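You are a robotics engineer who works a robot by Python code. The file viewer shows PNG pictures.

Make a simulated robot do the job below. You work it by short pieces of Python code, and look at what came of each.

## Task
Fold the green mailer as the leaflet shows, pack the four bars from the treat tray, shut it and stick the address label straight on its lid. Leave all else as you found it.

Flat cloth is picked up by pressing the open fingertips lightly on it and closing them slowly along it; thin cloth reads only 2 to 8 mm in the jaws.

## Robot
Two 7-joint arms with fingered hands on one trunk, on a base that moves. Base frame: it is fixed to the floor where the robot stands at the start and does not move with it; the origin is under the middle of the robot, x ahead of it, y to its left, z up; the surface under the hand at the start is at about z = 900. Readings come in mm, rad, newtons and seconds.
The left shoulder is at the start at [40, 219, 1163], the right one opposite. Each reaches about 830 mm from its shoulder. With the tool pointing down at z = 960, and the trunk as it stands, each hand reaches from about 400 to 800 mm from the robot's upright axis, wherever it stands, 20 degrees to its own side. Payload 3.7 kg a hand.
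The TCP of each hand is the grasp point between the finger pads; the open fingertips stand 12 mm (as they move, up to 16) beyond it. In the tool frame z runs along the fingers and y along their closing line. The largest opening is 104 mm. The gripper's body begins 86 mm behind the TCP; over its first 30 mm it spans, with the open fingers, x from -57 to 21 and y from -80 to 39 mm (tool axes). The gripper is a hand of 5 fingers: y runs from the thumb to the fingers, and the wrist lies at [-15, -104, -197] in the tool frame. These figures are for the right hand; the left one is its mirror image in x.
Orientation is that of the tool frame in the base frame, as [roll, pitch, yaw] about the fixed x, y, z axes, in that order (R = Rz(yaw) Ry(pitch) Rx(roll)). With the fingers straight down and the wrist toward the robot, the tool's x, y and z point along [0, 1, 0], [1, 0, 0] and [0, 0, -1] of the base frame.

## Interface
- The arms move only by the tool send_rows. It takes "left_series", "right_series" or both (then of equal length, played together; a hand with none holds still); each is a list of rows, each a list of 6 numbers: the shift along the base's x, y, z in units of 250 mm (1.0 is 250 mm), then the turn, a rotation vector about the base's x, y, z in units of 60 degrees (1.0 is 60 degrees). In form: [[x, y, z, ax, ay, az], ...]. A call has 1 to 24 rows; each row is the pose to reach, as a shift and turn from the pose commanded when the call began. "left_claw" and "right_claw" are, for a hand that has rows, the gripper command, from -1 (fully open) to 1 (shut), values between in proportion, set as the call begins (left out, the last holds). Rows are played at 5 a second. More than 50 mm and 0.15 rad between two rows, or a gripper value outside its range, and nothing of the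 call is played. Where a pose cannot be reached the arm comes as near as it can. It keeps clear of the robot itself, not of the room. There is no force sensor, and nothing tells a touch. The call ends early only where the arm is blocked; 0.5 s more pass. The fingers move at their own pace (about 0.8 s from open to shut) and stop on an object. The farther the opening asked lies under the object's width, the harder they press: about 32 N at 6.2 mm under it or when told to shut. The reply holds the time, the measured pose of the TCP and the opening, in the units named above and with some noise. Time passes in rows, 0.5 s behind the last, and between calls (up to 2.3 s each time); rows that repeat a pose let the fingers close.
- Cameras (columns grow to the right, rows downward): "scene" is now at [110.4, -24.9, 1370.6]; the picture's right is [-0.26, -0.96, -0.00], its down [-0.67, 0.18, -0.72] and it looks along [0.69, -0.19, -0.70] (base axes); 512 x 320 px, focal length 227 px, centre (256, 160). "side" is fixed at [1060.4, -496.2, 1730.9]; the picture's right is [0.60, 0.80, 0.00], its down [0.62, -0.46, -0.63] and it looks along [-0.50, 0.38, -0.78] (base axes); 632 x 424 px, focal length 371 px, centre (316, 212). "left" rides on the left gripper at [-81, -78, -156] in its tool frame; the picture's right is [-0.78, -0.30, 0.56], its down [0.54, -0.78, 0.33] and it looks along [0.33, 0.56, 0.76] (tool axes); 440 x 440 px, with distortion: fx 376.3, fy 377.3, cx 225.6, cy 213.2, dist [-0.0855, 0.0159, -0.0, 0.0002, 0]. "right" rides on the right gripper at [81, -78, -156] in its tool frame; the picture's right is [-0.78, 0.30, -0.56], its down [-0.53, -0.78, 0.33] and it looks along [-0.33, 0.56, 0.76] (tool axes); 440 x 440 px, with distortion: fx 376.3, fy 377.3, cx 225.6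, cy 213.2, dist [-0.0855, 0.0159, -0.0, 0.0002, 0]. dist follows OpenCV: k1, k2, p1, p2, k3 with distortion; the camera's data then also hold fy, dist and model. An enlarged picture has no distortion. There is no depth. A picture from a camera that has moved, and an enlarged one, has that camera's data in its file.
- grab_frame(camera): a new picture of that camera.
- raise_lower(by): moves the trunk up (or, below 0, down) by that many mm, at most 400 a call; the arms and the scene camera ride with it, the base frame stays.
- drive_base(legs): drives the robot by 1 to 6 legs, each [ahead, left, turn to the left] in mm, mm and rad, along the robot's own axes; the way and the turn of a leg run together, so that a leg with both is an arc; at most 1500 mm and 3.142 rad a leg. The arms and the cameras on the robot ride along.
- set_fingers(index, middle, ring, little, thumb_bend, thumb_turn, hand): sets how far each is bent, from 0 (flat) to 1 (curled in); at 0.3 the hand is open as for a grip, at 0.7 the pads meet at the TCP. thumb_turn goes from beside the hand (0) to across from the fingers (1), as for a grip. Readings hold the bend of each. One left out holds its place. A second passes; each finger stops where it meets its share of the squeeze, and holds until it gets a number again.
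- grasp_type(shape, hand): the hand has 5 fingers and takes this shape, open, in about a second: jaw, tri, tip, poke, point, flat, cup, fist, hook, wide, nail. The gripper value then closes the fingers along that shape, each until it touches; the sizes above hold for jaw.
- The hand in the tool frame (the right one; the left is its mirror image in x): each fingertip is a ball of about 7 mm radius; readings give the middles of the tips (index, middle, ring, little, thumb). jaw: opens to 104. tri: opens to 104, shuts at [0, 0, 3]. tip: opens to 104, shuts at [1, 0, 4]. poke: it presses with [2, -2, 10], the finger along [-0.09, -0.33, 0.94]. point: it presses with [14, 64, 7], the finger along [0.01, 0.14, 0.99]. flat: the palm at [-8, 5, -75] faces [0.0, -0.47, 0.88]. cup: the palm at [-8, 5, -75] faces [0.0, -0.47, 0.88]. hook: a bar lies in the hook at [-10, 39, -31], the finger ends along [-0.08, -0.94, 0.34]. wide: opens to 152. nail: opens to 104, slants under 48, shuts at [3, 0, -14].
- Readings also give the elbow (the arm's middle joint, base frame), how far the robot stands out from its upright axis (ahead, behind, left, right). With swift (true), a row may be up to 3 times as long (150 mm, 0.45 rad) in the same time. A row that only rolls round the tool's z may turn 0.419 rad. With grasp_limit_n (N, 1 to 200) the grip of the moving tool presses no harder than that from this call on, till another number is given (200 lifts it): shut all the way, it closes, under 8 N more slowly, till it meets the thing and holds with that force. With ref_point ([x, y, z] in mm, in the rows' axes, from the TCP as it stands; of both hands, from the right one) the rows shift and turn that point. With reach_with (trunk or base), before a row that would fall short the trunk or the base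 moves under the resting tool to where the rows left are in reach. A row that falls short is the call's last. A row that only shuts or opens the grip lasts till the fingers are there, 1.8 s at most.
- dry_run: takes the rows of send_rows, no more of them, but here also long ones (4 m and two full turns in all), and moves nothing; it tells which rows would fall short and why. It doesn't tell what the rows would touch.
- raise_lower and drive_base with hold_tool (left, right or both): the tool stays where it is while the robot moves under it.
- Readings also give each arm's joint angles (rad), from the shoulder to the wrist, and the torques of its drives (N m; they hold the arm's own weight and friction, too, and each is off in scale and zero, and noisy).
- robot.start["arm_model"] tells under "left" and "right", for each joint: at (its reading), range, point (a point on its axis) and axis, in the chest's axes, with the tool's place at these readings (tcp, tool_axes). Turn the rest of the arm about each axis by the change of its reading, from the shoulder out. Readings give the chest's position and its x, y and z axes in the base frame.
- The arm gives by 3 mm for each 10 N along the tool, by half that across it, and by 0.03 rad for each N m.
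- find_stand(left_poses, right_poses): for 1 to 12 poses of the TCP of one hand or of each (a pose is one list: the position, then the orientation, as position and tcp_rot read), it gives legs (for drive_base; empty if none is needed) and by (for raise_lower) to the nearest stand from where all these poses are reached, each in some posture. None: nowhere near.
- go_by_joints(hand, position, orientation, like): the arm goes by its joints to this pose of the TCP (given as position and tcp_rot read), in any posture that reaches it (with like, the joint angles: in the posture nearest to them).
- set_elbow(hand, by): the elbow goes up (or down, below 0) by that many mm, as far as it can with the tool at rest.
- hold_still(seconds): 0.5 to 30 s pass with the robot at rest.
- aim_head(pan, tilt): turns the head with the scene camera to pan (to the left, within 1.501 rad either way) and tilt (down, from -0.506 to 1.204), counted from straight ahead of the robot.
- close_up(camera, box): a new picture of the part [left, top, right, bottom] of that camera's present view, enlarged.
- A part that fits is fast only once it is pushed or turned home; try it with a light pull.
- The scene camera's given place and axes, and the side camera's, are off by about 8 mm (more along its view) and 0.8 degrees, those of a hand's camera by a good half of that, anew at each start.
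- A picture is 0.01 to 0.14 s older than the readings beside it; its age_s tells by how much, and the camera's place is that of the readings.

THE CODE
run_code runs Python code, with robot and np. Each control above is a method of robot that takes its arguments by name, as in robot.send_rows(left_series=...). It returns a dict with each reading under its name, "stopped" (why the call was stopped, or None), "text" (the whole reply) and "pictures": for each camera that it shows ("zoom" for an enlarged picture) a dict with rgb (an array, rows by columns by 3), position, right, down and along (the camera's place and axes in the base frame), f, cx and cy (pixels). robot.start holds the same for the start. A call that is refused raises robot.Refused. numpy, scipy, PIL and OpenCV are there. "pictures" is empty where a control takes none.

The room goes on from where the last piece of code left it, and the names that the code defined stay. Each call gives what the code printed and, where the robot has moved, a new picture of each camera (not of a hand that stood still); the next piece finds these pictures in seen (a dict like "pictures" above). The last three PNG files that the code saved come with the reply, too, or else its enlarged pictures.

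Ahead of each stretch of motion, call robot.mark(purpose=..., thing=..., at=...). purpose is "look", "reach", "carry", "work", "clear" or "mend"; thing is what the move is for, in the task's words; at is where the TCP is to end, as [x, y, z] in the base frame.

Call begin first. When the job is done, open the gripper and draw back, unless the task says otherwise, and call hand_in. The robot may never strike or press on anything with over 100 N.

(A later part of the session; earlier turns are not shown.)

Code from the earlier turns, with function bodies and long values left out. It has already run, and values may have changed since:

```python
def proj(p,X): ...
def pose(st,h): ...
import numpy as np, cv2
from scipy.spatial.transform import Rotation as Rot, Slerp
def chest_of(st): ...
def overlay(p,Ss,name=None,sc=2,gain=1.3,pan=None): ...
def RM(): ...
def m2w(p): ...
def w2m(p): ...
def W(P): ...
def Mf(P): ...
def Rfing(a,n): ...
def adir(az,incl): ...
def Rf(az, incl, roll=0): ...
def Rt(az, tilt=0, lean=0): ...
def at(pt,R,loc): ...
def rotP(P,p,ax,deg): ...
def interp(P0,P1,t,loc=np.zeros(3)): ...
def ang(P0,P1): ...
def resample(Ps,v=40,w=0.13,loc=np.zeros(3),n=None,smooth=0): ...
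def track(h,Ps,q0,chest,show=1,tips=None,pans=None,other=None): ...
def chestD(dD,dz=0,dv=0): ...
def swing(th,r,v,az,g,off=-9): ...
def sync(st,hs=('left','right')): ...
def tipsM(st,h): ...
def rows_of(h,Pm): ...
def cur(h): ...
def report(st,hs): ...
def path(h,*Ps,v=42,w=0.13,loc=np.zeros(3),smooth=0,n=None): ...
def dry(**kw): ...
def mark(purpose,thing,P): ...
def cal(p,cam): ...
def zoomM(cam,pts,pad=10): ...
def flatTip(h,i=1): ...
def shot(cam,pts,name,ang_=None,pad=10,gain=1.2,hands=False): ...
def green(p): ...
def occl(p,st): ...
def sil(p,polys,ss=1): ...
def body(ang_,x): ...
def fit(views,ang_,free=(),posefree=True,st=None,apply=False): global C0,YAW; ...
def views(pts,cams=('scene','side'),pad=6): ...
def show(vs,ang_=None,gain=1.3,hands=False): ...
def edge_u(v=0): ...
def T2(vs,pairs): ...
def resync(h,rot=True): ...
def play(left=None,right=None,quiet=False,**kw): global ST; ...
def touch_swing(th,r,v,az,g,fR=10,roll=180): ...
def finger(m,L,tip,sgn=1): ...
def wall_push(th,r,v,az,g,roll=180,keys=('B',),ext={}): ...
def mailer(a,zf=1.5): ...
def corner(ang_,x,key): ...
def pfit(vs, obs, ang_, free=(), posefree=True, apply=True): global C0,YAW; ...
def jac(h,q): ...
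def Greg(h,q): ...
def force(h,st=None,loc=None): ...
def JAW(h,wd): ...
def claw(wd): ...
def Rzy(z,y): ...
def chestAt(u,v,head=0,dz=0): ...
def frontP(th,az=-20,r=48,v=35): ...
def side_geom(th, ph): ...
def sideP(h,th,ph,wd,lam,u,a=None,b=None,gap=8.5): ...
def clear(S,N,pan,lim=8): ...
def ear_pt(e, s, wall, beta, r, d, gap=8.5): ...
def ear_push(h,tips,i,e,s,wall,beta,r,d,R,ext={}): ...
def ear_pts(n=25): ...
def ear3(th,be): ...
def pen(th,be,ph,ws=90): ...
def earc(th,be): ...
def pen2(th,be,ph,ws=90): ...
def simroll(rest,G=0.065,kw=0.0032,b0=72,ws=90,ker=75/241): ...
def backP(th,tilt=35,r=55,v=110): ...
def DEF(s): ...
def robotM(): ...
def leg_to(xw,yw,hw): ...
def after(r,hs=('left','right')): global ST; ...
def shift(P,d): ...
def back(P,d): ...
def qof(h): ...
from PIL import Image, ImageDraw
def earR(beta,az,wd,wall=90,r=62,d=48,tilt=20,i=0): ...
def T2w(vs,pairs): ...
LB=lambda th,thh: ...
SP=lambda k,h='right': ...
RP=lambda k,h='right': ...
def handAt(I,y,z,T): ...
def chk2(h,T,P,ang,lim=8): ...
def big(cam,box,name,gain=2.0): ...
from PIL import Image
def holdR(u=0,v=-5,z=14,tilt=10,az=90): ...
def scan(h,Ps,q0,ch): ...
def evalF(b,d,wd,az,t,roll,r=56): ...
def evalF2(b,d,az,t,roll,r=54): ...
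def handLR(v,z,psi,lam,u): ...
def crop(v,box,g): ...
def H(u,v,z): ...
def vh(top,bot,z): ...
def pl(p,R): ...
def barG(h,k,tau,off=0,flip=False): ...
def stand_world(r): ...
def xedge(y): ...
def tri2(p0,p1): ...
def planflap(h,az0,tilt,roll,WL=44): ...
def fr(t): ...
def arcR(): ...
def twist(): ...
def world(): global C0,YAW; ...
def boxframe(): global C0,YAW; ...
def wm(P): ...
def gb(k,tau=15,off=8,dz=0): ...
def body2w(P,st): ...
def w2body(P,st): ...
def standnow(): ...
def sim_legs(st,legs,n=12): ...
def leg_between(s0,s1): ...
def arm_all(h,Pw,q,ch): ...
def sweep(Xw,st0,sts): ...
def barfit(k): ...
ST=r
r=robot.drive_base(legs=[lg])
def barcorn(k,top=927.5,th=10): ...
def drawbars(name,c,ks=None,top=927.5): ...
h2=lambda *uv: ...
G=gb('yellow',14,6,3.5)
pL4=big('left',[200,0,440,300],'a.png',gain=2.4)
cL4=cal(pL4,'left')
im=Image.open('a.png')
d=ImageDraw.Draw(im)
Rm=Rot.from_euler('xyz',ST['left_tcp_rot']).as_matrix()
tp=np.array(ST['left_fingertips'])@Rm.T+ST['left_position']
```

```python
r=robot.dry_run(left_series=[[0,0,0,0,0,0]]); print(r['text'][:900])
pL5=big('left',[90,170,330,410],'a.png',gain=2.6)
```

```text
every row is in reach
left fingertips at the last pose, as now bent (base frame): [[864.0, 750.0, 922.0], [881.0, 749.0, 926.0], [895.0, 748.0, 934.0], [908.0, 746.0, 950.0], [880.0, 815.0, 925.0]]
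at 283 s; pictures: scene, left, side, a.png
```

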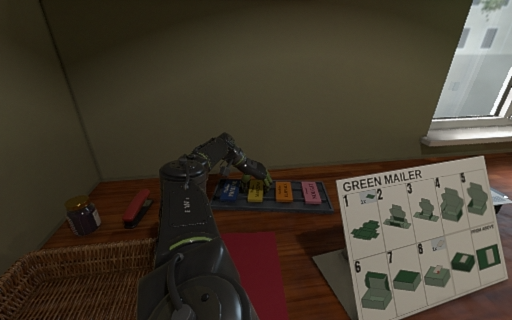

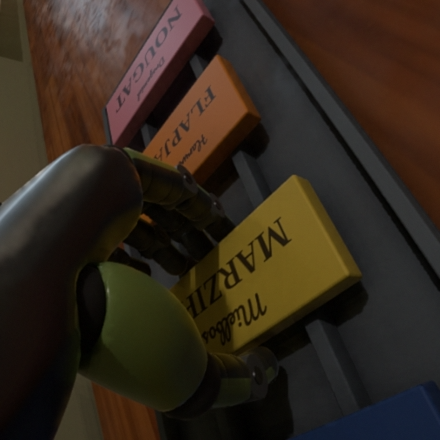

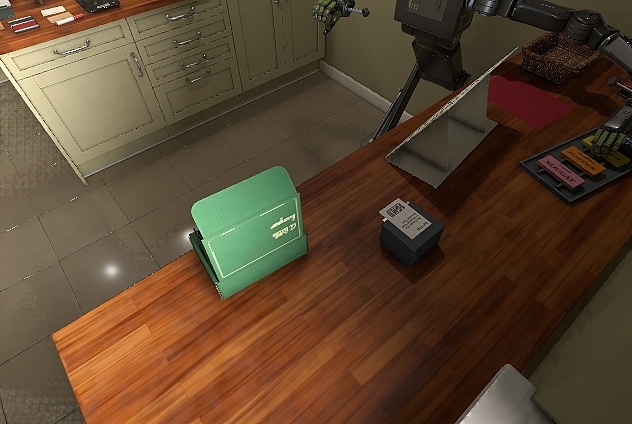

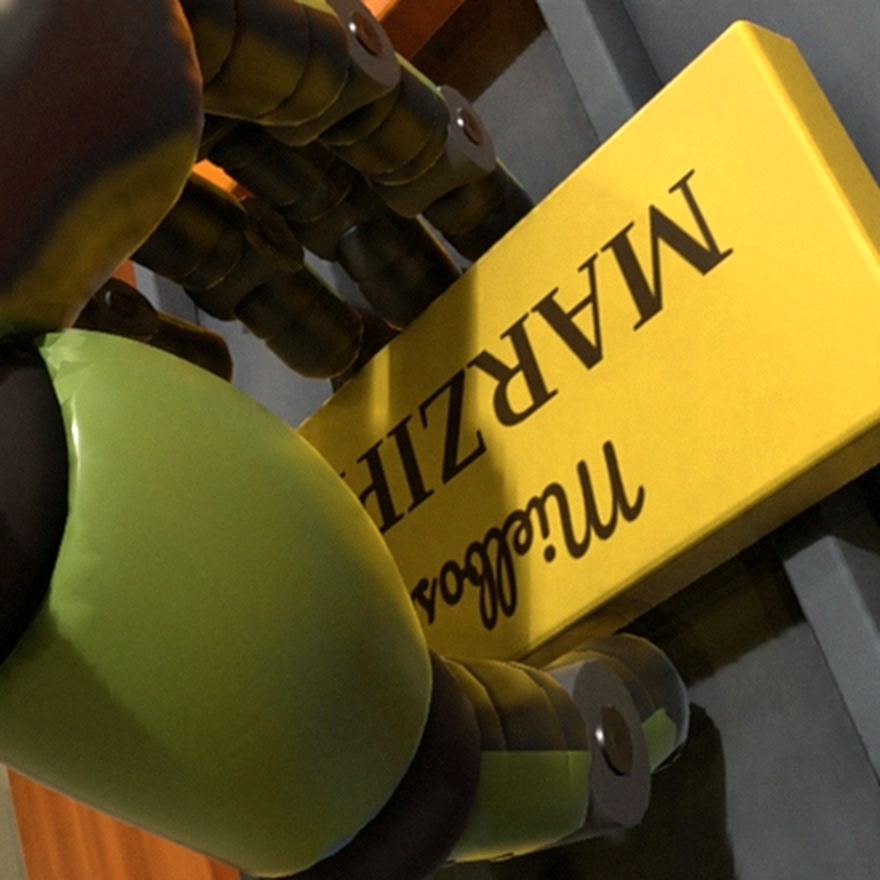

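```python
OFFY=np.array([0.3,-2.5,0])
def gq(k,dz): return shift(gb(k,14,6,dz),OFFY)
G0=cur('left'); G1=gq('pink',3.5+11.3)
Ps=[shift(G0,[0,0,9]),shift(G0,[-1,-6,27])]
mid=resample([Ps[-1],shift(G0,[-5,-30,40]),shift(G1,[5,30,30]),shift(G1,[1,5,19])],v=36,smooth=1)
Ps+=mid+[shift(G1,[0,0,7]),G1]
print([np.round(p[0]).astype(int).tolist() for p in Ps]); print(scan('left',Ps,qof('left'),chest_of(ST))[0],leaf_clear('left',Ps[-3:]))
mark('carry','yellow bar',G1)
play(left=Ps)
pH3=big('scene',[225,160,340,232],'b.png',gain=2.4)
pS3=big('side',[520,130,610,193],'c.png',gain=2.0)
```

```text
[[873, 782, 36], [872, 776, 54], [868, 746, 68], [863, 713, 68], [858, 681, 68], [853, 648, 68], [848, 615, 69], [843, 585, 58], [842, 580, 46], [842, 580, 39]]
0.61(j5@0) [195, 191, 191]
left tcp [844.2 578.9  43.1] dev [ 2.5 -1.1  4.3] rot [-0.2 -0.2 -0.1] w 42.6 q [ 1.6   1.35 -1.79  0.66  2.27 -0.99 -1.34] elb [583. 854. 265.]
   tips [[835.2, 551.0, 37.7], [851.3, 548.5, 42.0], [867.4, 554.6, 50.9], [876.9, 549.7, 65.4], [848.6, 611.2, 39.8]] bend [0.53, 0.53, 0.61, 0.59, 0.55, 1.0]
at 286 s; pictures: scene, left, side, b.png, c.png
```

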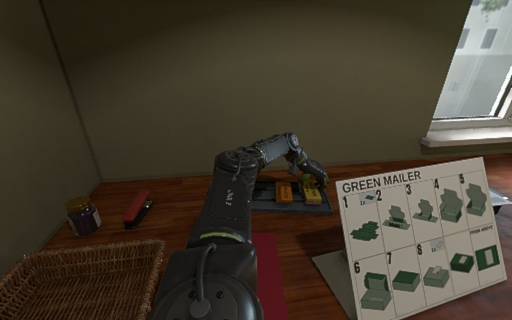

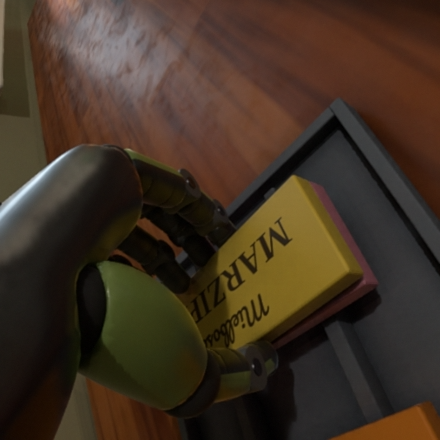

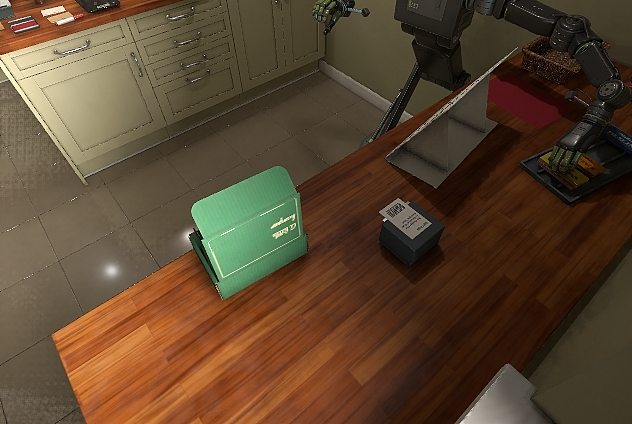

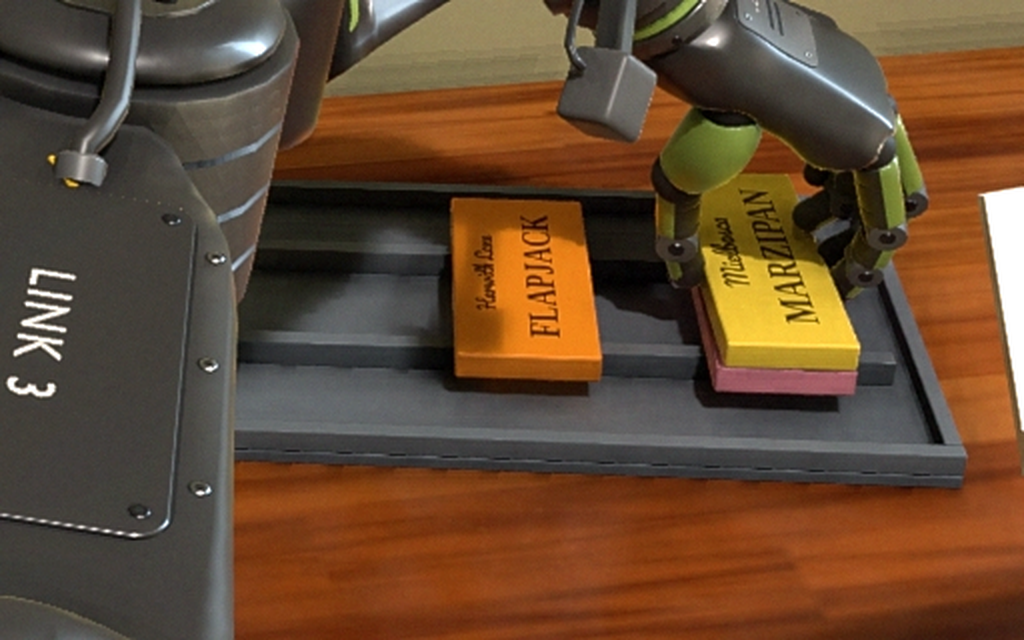

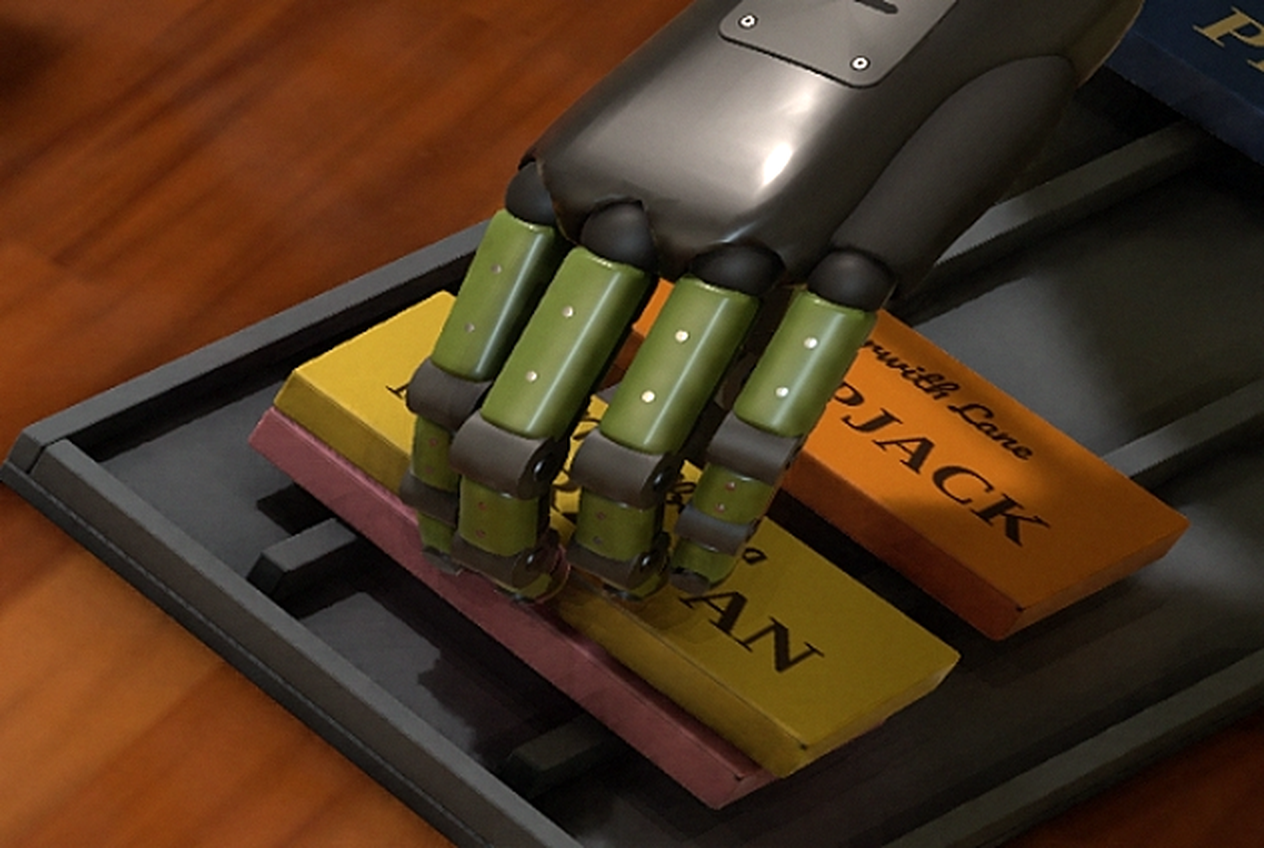

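```python
G2=shift(gq('pink',3.0),[0,1.5,0])
mark('reach','pink bar',G2)
play(left=[cur('left'),shift(G2,[0,0,3]),G2],left_claw=claw(76))
pH3=big('scene',[225,160,340,232],'b.png',gain=2.4)
pS3=big('side',[520,130,610,193],'c.png',gain=2.0)
```

```text
left tcp [843.2 581.2  27.1] dev [ 1.5 -0.3  0.1] rot [ 0.2  0.2 -0.2] w 78.7 q [ 1.56  1.34 -1.78  0.65  2.31 -0.98 -1.36] elb [584. 851. 265.]
   tips [[830.7, 536.8, 21.5], [847.6, 535.5, 25.6], [862.2, 532.4, 32.0], [872.4, 529.2, 50.9], [851.2, 626.3, 24.5]] bend [0.4, 0.41, 0.4, 0.41, 0.4, 0.99]
at 288 s; pictures: scene, left, side, b.png, c.png
```

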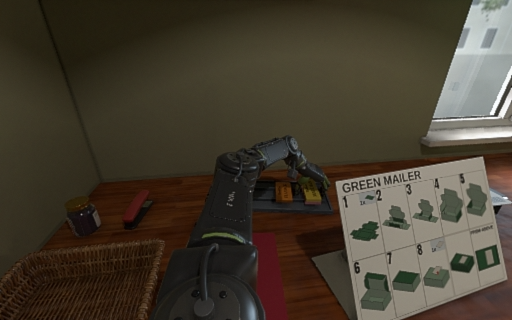

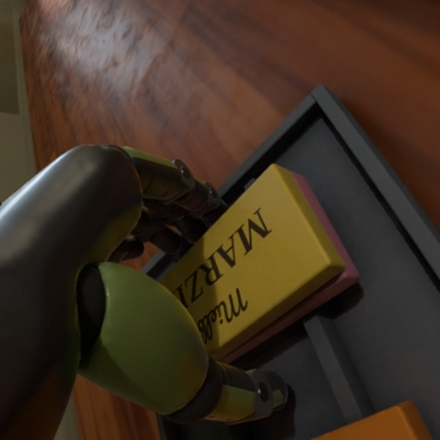

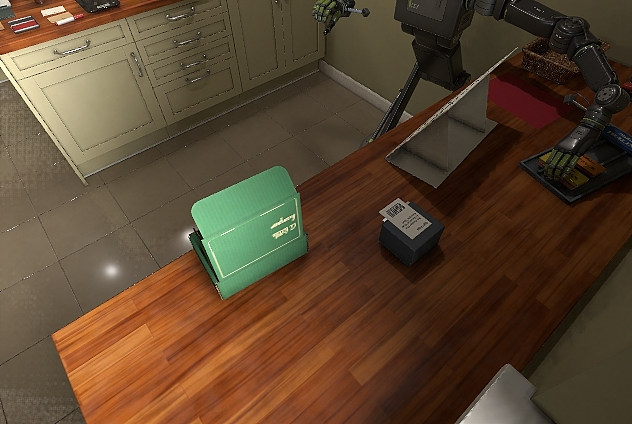

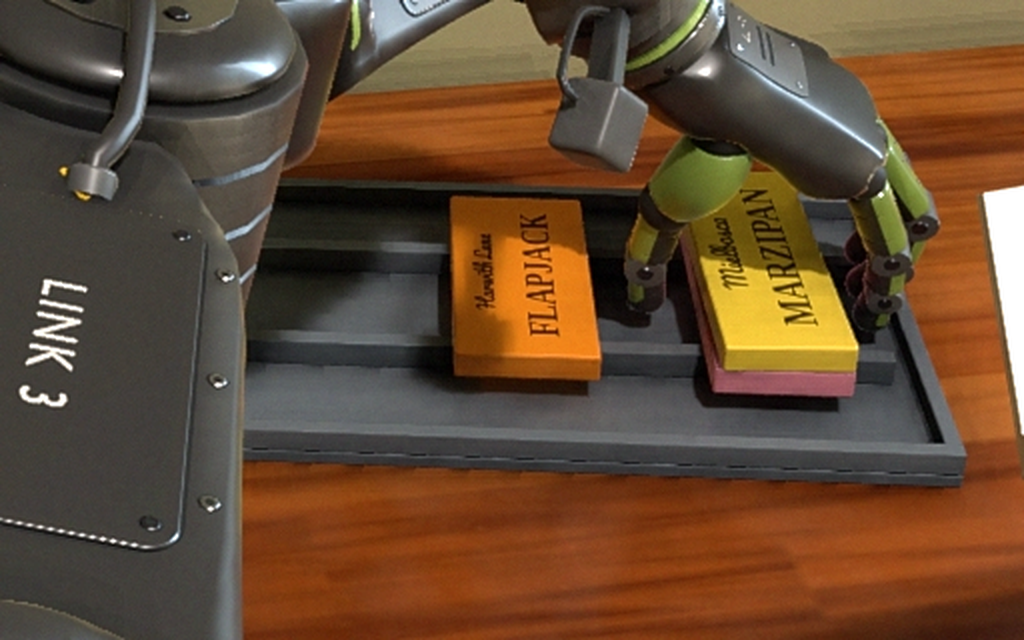

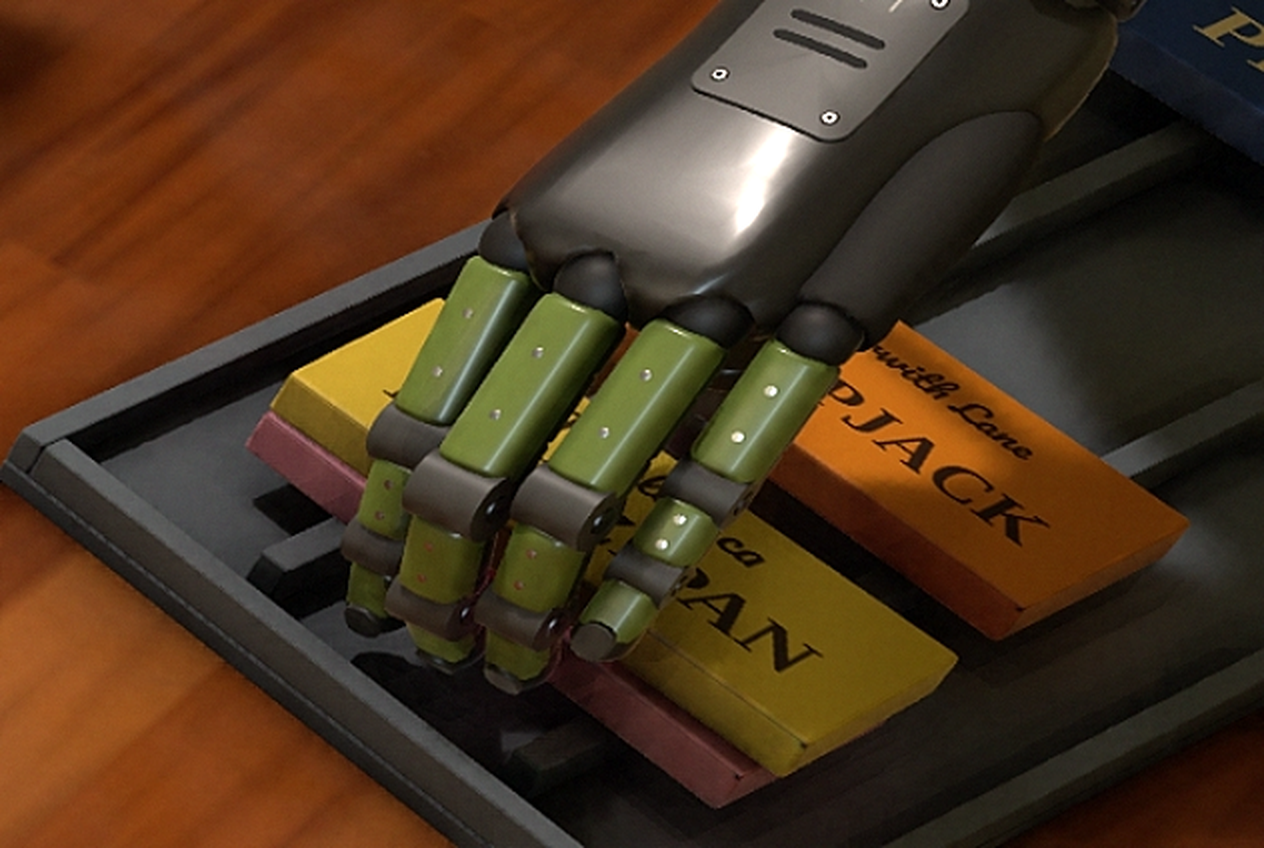

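```python
play(left=[cur('left')],left_claw=claw(47.5),grasp_limit_n=18)
print(ST['time_s'])
pH3=big('scene',[225,160,340,232],'b.png',gain=2.4)
pL5=big('left',[130,110,400,380],'a.png',gain=2.6)
```

```text
left tcp [843.8 582.5  26.3] dev [ 2.1  1.  -0.7] rot [ 0.2  0.2 -0.2] w 50.1 q [ 1.55  1.34 -1.78  0.65  2.31 -0.98 -1.37] elb [584. 851. 262.]
   tips [[834.1, 551.5, 21.3], [850.7, 548.9, 25.3], [864.4, 547.9, 30.9], [876.2, 545.1, 48.4], [848.2, 615.0, 23.7]] bend [0.51, 0.51, 0.52, 0.54, 0.5, 1.0]
288.6
at 289 s; pictures: scene, left, side, b.png, a.png
```

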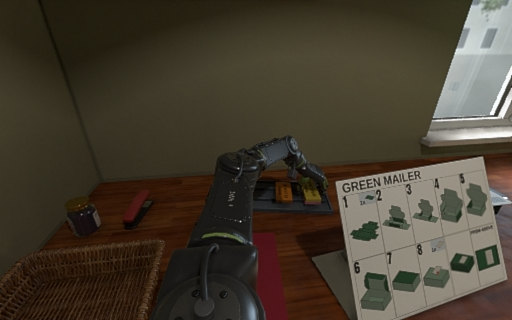

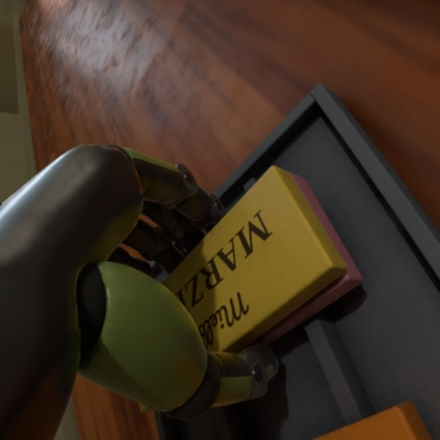

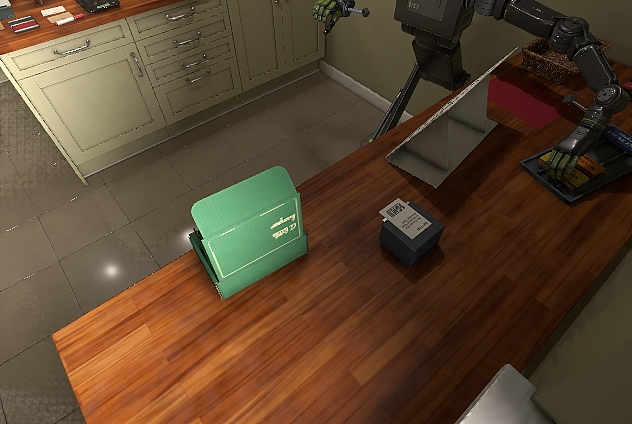

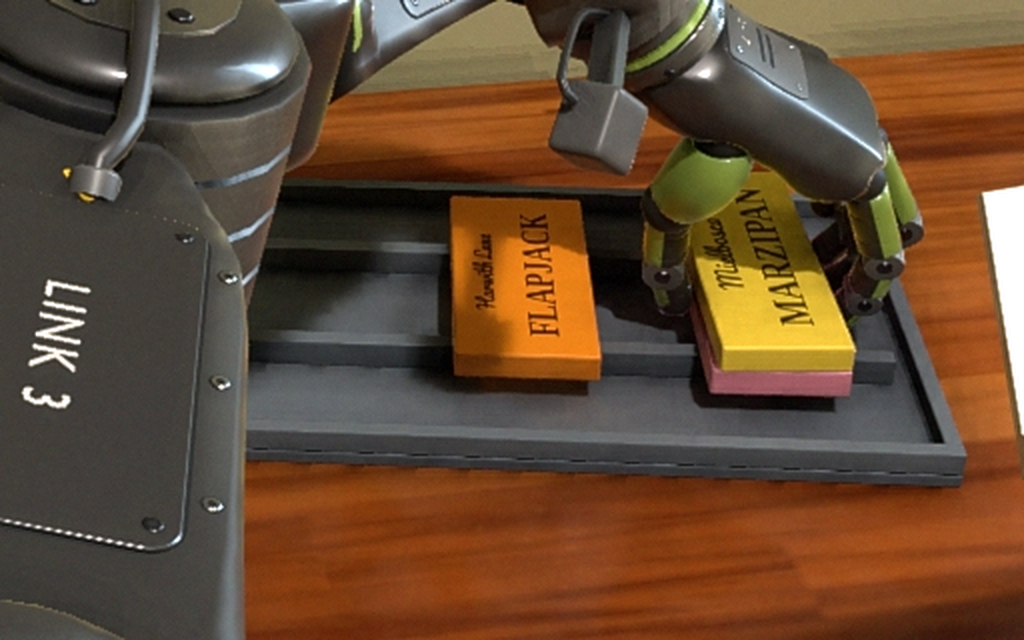

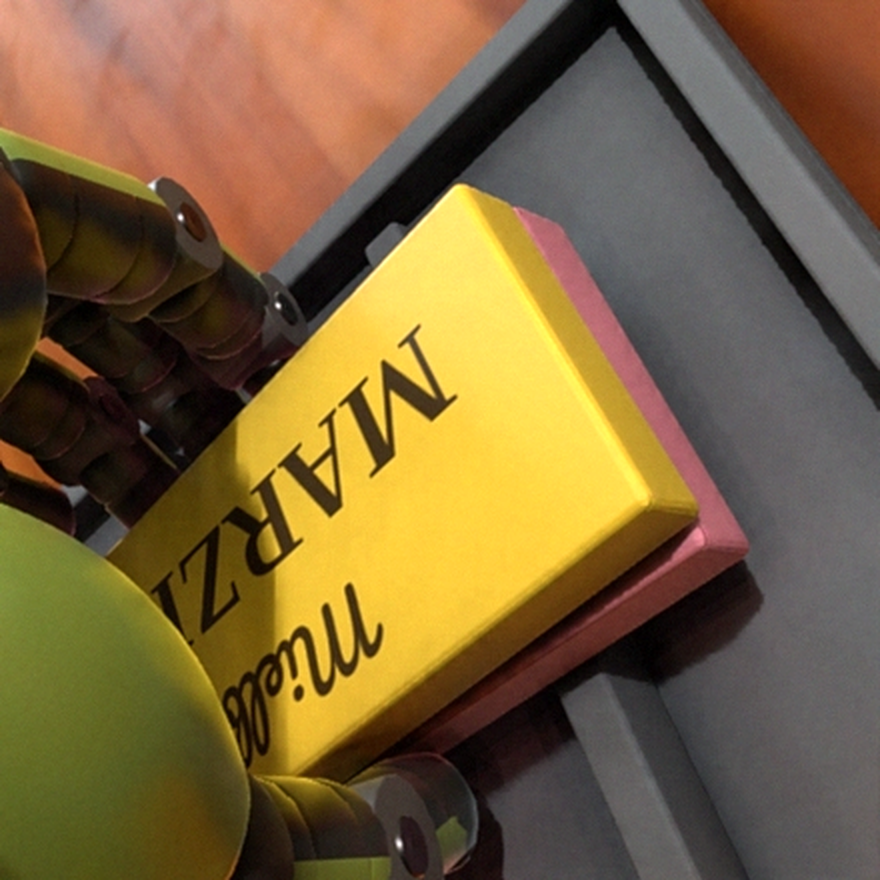

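```python
def transfer(k,dzp,dy,dx=0):
    G0=cur('left'); G1=shift(gq(k,dzp),[dx,dy,0]); D=G1[0]-G0[0]; D[2]=0; u=D/np.linalg.norm(D)
    Ps=[shift(G0,[0,0,8]),shift(G0,u*4+[0,0,23])]
    Ps+=resample([Ps[-1],shift(G0,u*25+[0,0,34]),shift(G1,-u*25+[0,0,24]),shift(G1,-u*4+[0,0,15])],v=32,smooth=1)
    Ps+=[shift(G1,[0,0,5]),G1]
    return Ps
Ps=transfer('orange',3.0+11.3,1.5,-1.5)
print([np.round(p[0]).astype(int).tolist() for p in Ps]); print(scan('left',Ps,qof('left'),chest_of(ST))[0])
mark('carry','pink and yellow bars',Ps[-1])
play(left=Ps)
pH3=big('scene',[225,160,340,232],'b.png',gain=2.4)
pL5=big('left',[130,110,400,380],'a.png',gain=2.6)
```

```text
[[842, 581, 35], [842, 585, 50], [845, 607, 61], [848, 631, 62], [852, 655, 62], [855, 677, 53], [855, 681, 43], [855, 681, 38]]
0.61(j5@7)
left tcp [854.8 680.8  39.2] dev [-0.2 -0.2  0.9] rot [-0.4 -0.1 -0. ] w 48.8 q [ 1.6   1.59 -1.75  0.8   2.26 -1.05 -1.43] elb [576. 930. 266.]
   tips [[845.2, 649.8, 34.5], [861.5, 648.1, 38.0], [877.8, 649.8, 46.3], [887.7, 648.5, 61.0], [860.3, 715.2, 36.1]] bend [0.51, 0.51, 0.55, 0.57, 0.5, 1.0]
at 291 s; pictures: scene, left, side, b.png, a.png
```

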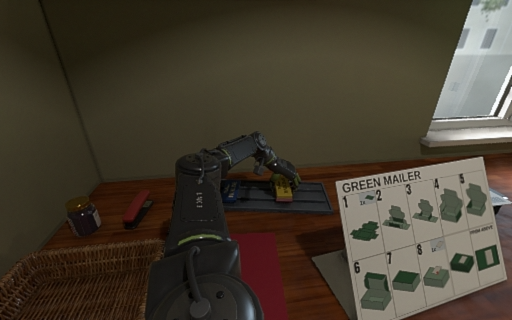

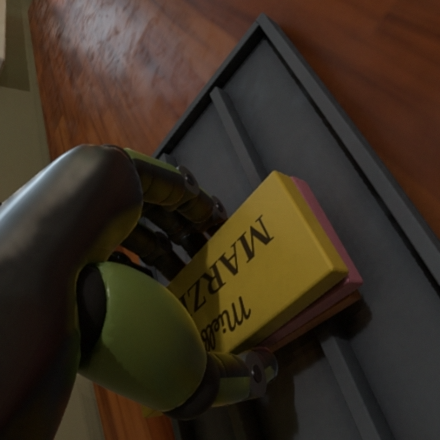

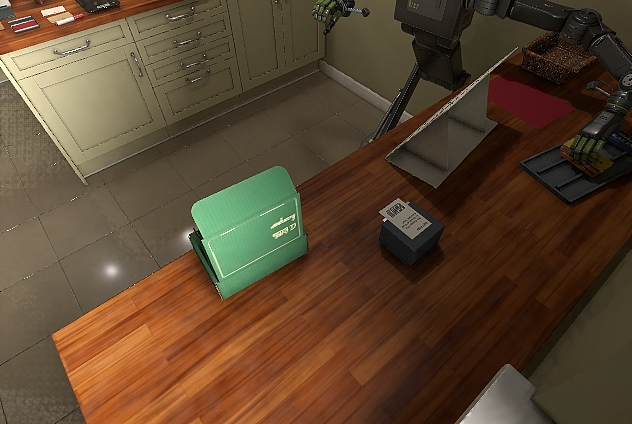

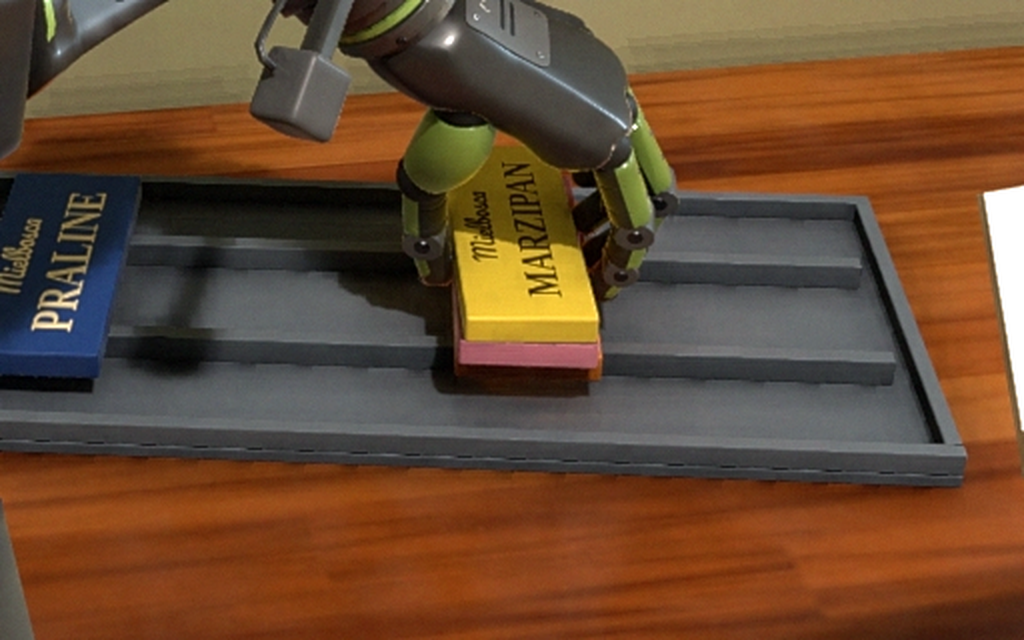

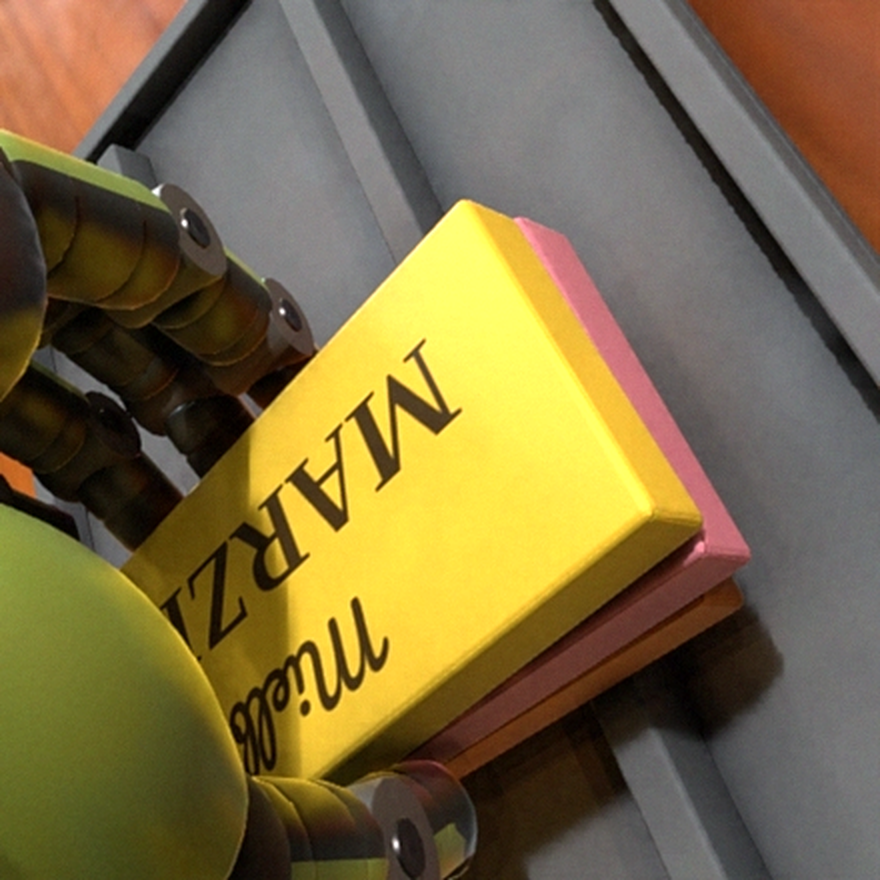

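```python
G2=shift(cur('left'),[0,0,-11.3])
mark('reach','orange bar',G2)
play(left=[cur('left'),shift(G2,[0,0,3]),G2],left_claw=claw(76))
pH3=big('scene',[225,160,340,232],'b.png',gain=2.4)
pS3=big('side',[532,115,632,185],'c.png',gain=2.0)
```

```text
left tcp [855.  680.9  27. ] dev [-0.  -0.1  0. ] rot [ 0.1  0.2 -0.2] w 74.6 q [ 1.57  1.58 -1.78  0.78  2.32 -1.02 -1.47] elb [578. 925. 263.]
   tips [[843.7, 637.0, 21.7], [859.4, 634.6, 26.0], [873.1, 631.3, 33.2], [885.8, 631.0, 49.8], [862.3, 726.7, 24.0]] bend [0.41, 0.41, 0.41, 0.43, 0.42, 0.99]
at 292 s; pictures: scene, left, side, b.png, c.png
```

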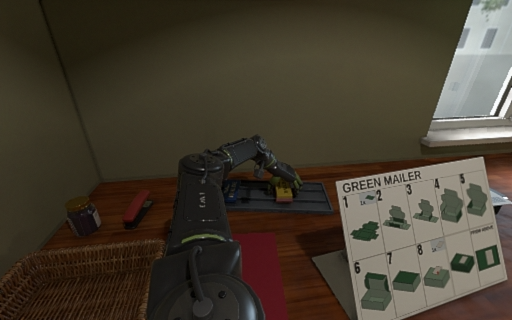

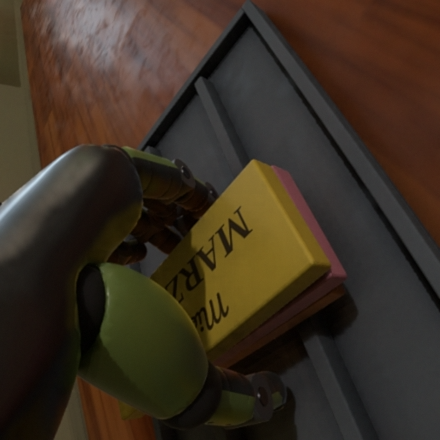

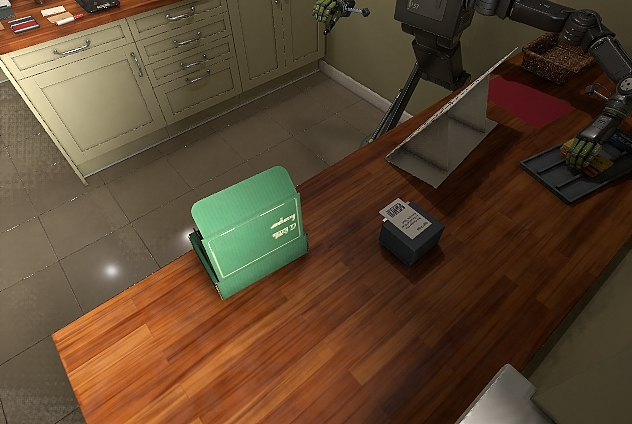

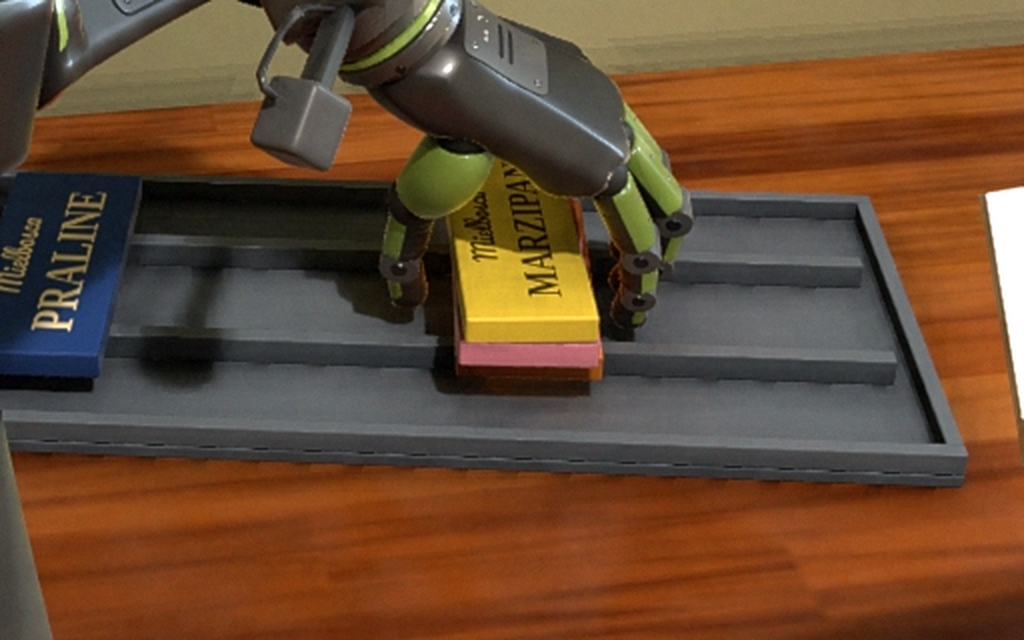

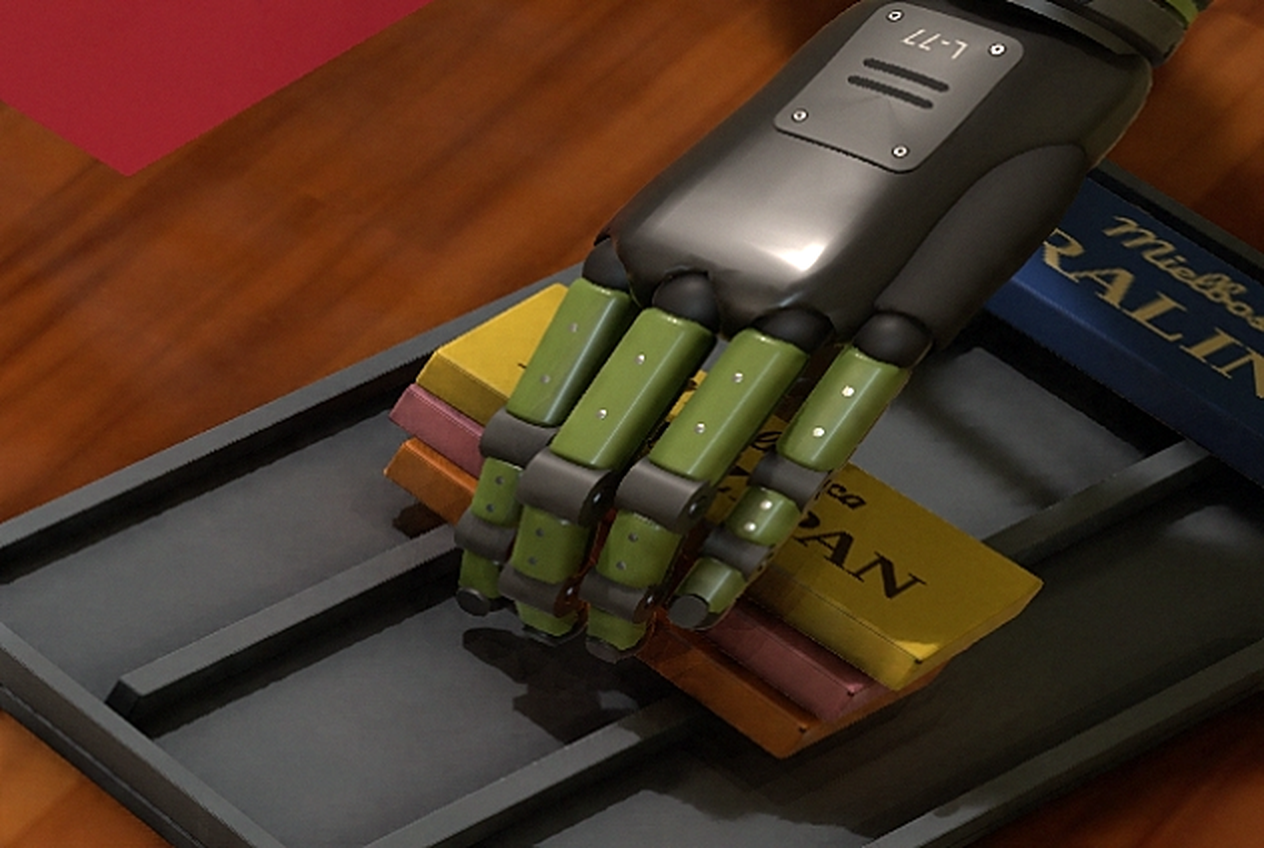

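```python
play(left=[cur('left')],left_claw=claw(51),grasp_limit_n=20)
assert 49<ST['left_grip_width']<60
Ps=transfer('blue',3.0+11.3,1.5,-0.5)
print([np.round(p[0]).astype(int).tolist() for p in Ps]); print(scan('left',Ps,qof('left'),chest_of(ST))[0])
mark('carry','stack of three bars',Ps[-1])
play(left=Ps)
pH3=big('scene',[190,150,305,222],'b.png',gain=2.4)
pL5=big('left',[130,110,400,380],'a.png',gain=2.6)
pS3=big('side',[562,105,632,165],'c.png',gain=2.4)
```

```text
left tcp [855.6 680.1  26.8] dev [ 0.6 -0.9 -0.2] rot [ 0.1  0.1 -0.3] w 50.9 q [ 1.57  1.58 -1.78  0.78  2.32 -1.02 -1.47] elb [578. 925. 263.]
   tips [[845.4, 648.1, 20.6], [861.4, 645.5, 25.0], [877.5, 643.7, 33.7], [888.0, 644.2, 47.5], [861.5, 714.7, 24.9]] bend [0.49, 0.49, 0.51, 0.54, 0.52, 1.0]
[[855, 681, 35], [856, 685, 50], [859, 710, 61], [863, 738, 61], [867, 766, 62], [871, 794, 62], [875, 821, 62], [879, 849, 62], [883, 875, 53], [883, 879, 43], [883, 879, 38]]
0.31(j4@10)
left tcp [882.6 878.6  42.5] dev [-0.5 -0.7  4.2] rot [-0.7 -0.4 -0.2] w 51.3 q [ 1.76  1.65 -2.08  0.22  2.58 -1.46 -1.96] elb [576. 945. 255.]
   tips [[874.0, 845.2, 37.2], [889.8, 843.4, 42.2], [904.8, 847.3, 50.2], [914.9, 843.0, 63.9], [888.4, 913.2, 40.2]] bend [0.49, 0.5, 0.55, 0.54, 0.51, 1.0]
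at 296 s; pictures: scene, left, side, b.png, a.png, c.png
```

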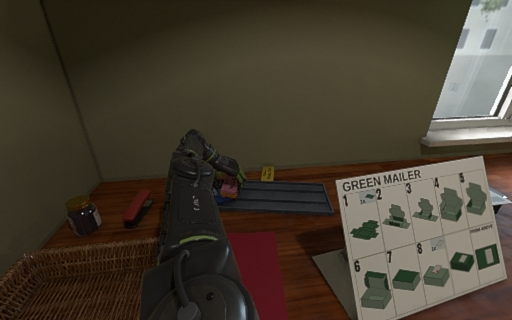

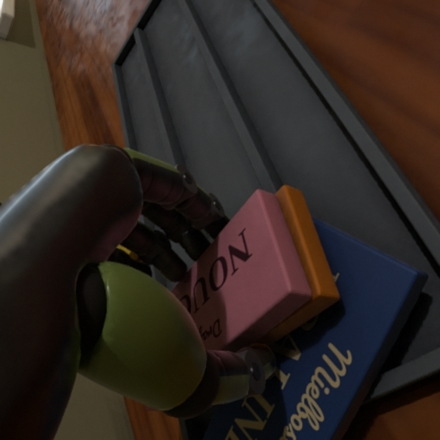

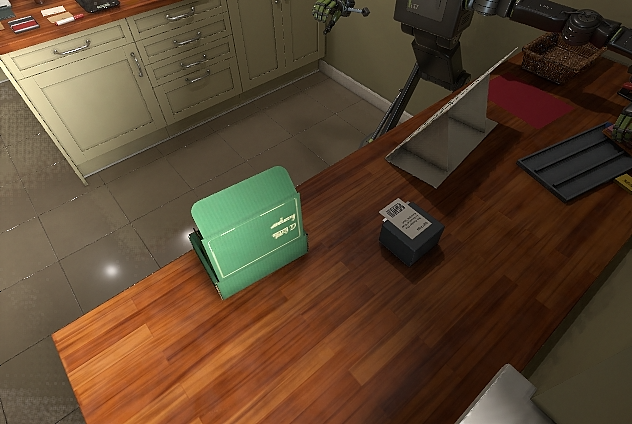

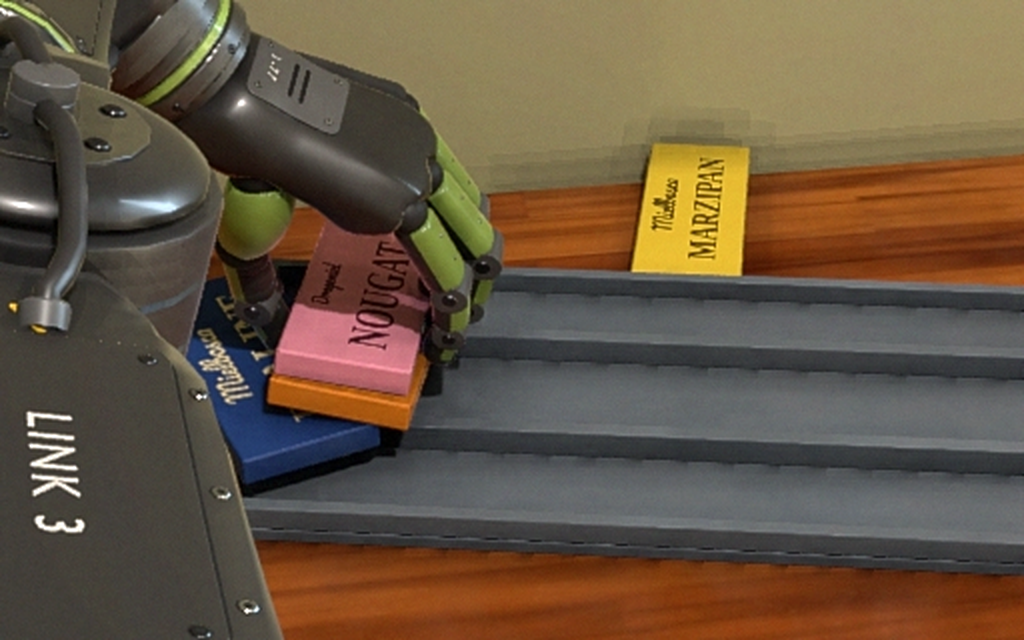

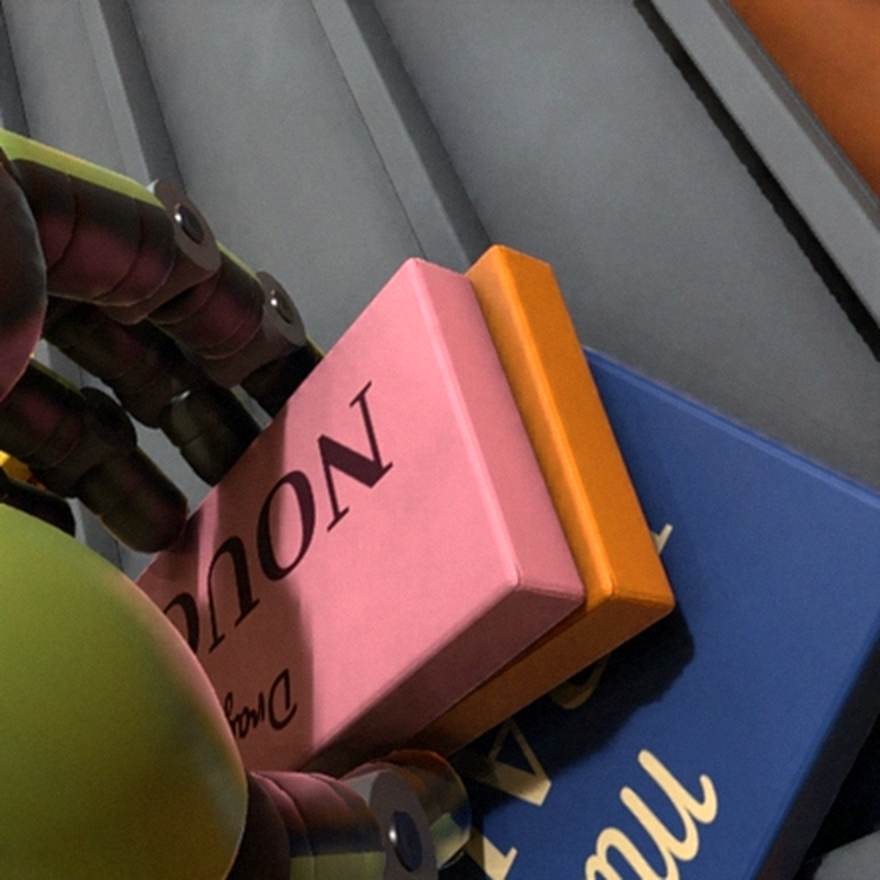

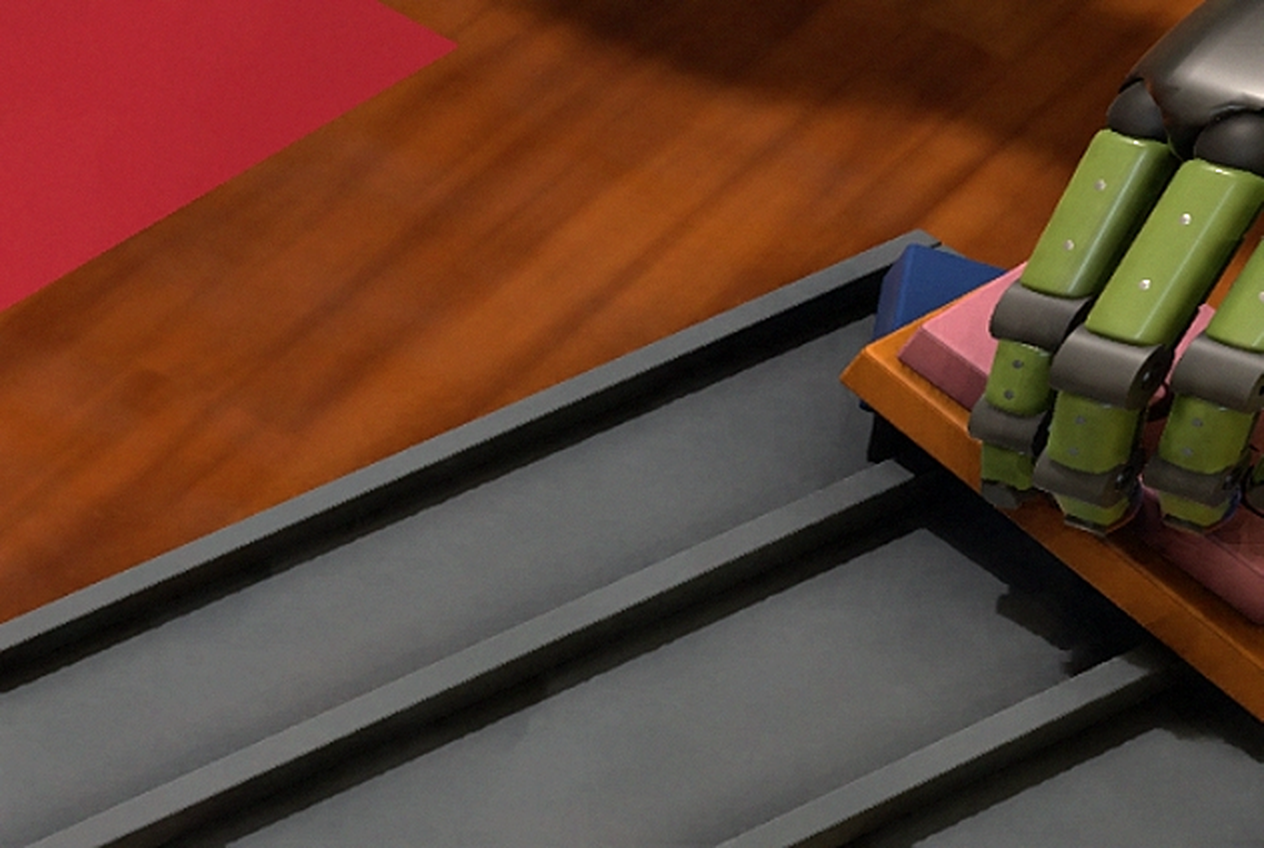

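```python
pHa=big('scene',[205,155,290,208],'a.png',gain=2.4); cHa=cal(pHa,'scene')
pSa=big('side',[505,105,632,205],'b.png',gain=2.2); cSa=cal(pSa,'side')
pLa=big('left',[0,0,440,440],'c.png',gain=2.6); cLa=cal(pLa,'left')
force('left')
```

```text
left pushes with [-2.2  8.1  1.4] dtau [-0.83  2.32 -2.88 -3.68 -1.67 -0.38  0.18]
at 296 s; pictures: a.png, b.png, c.png
```

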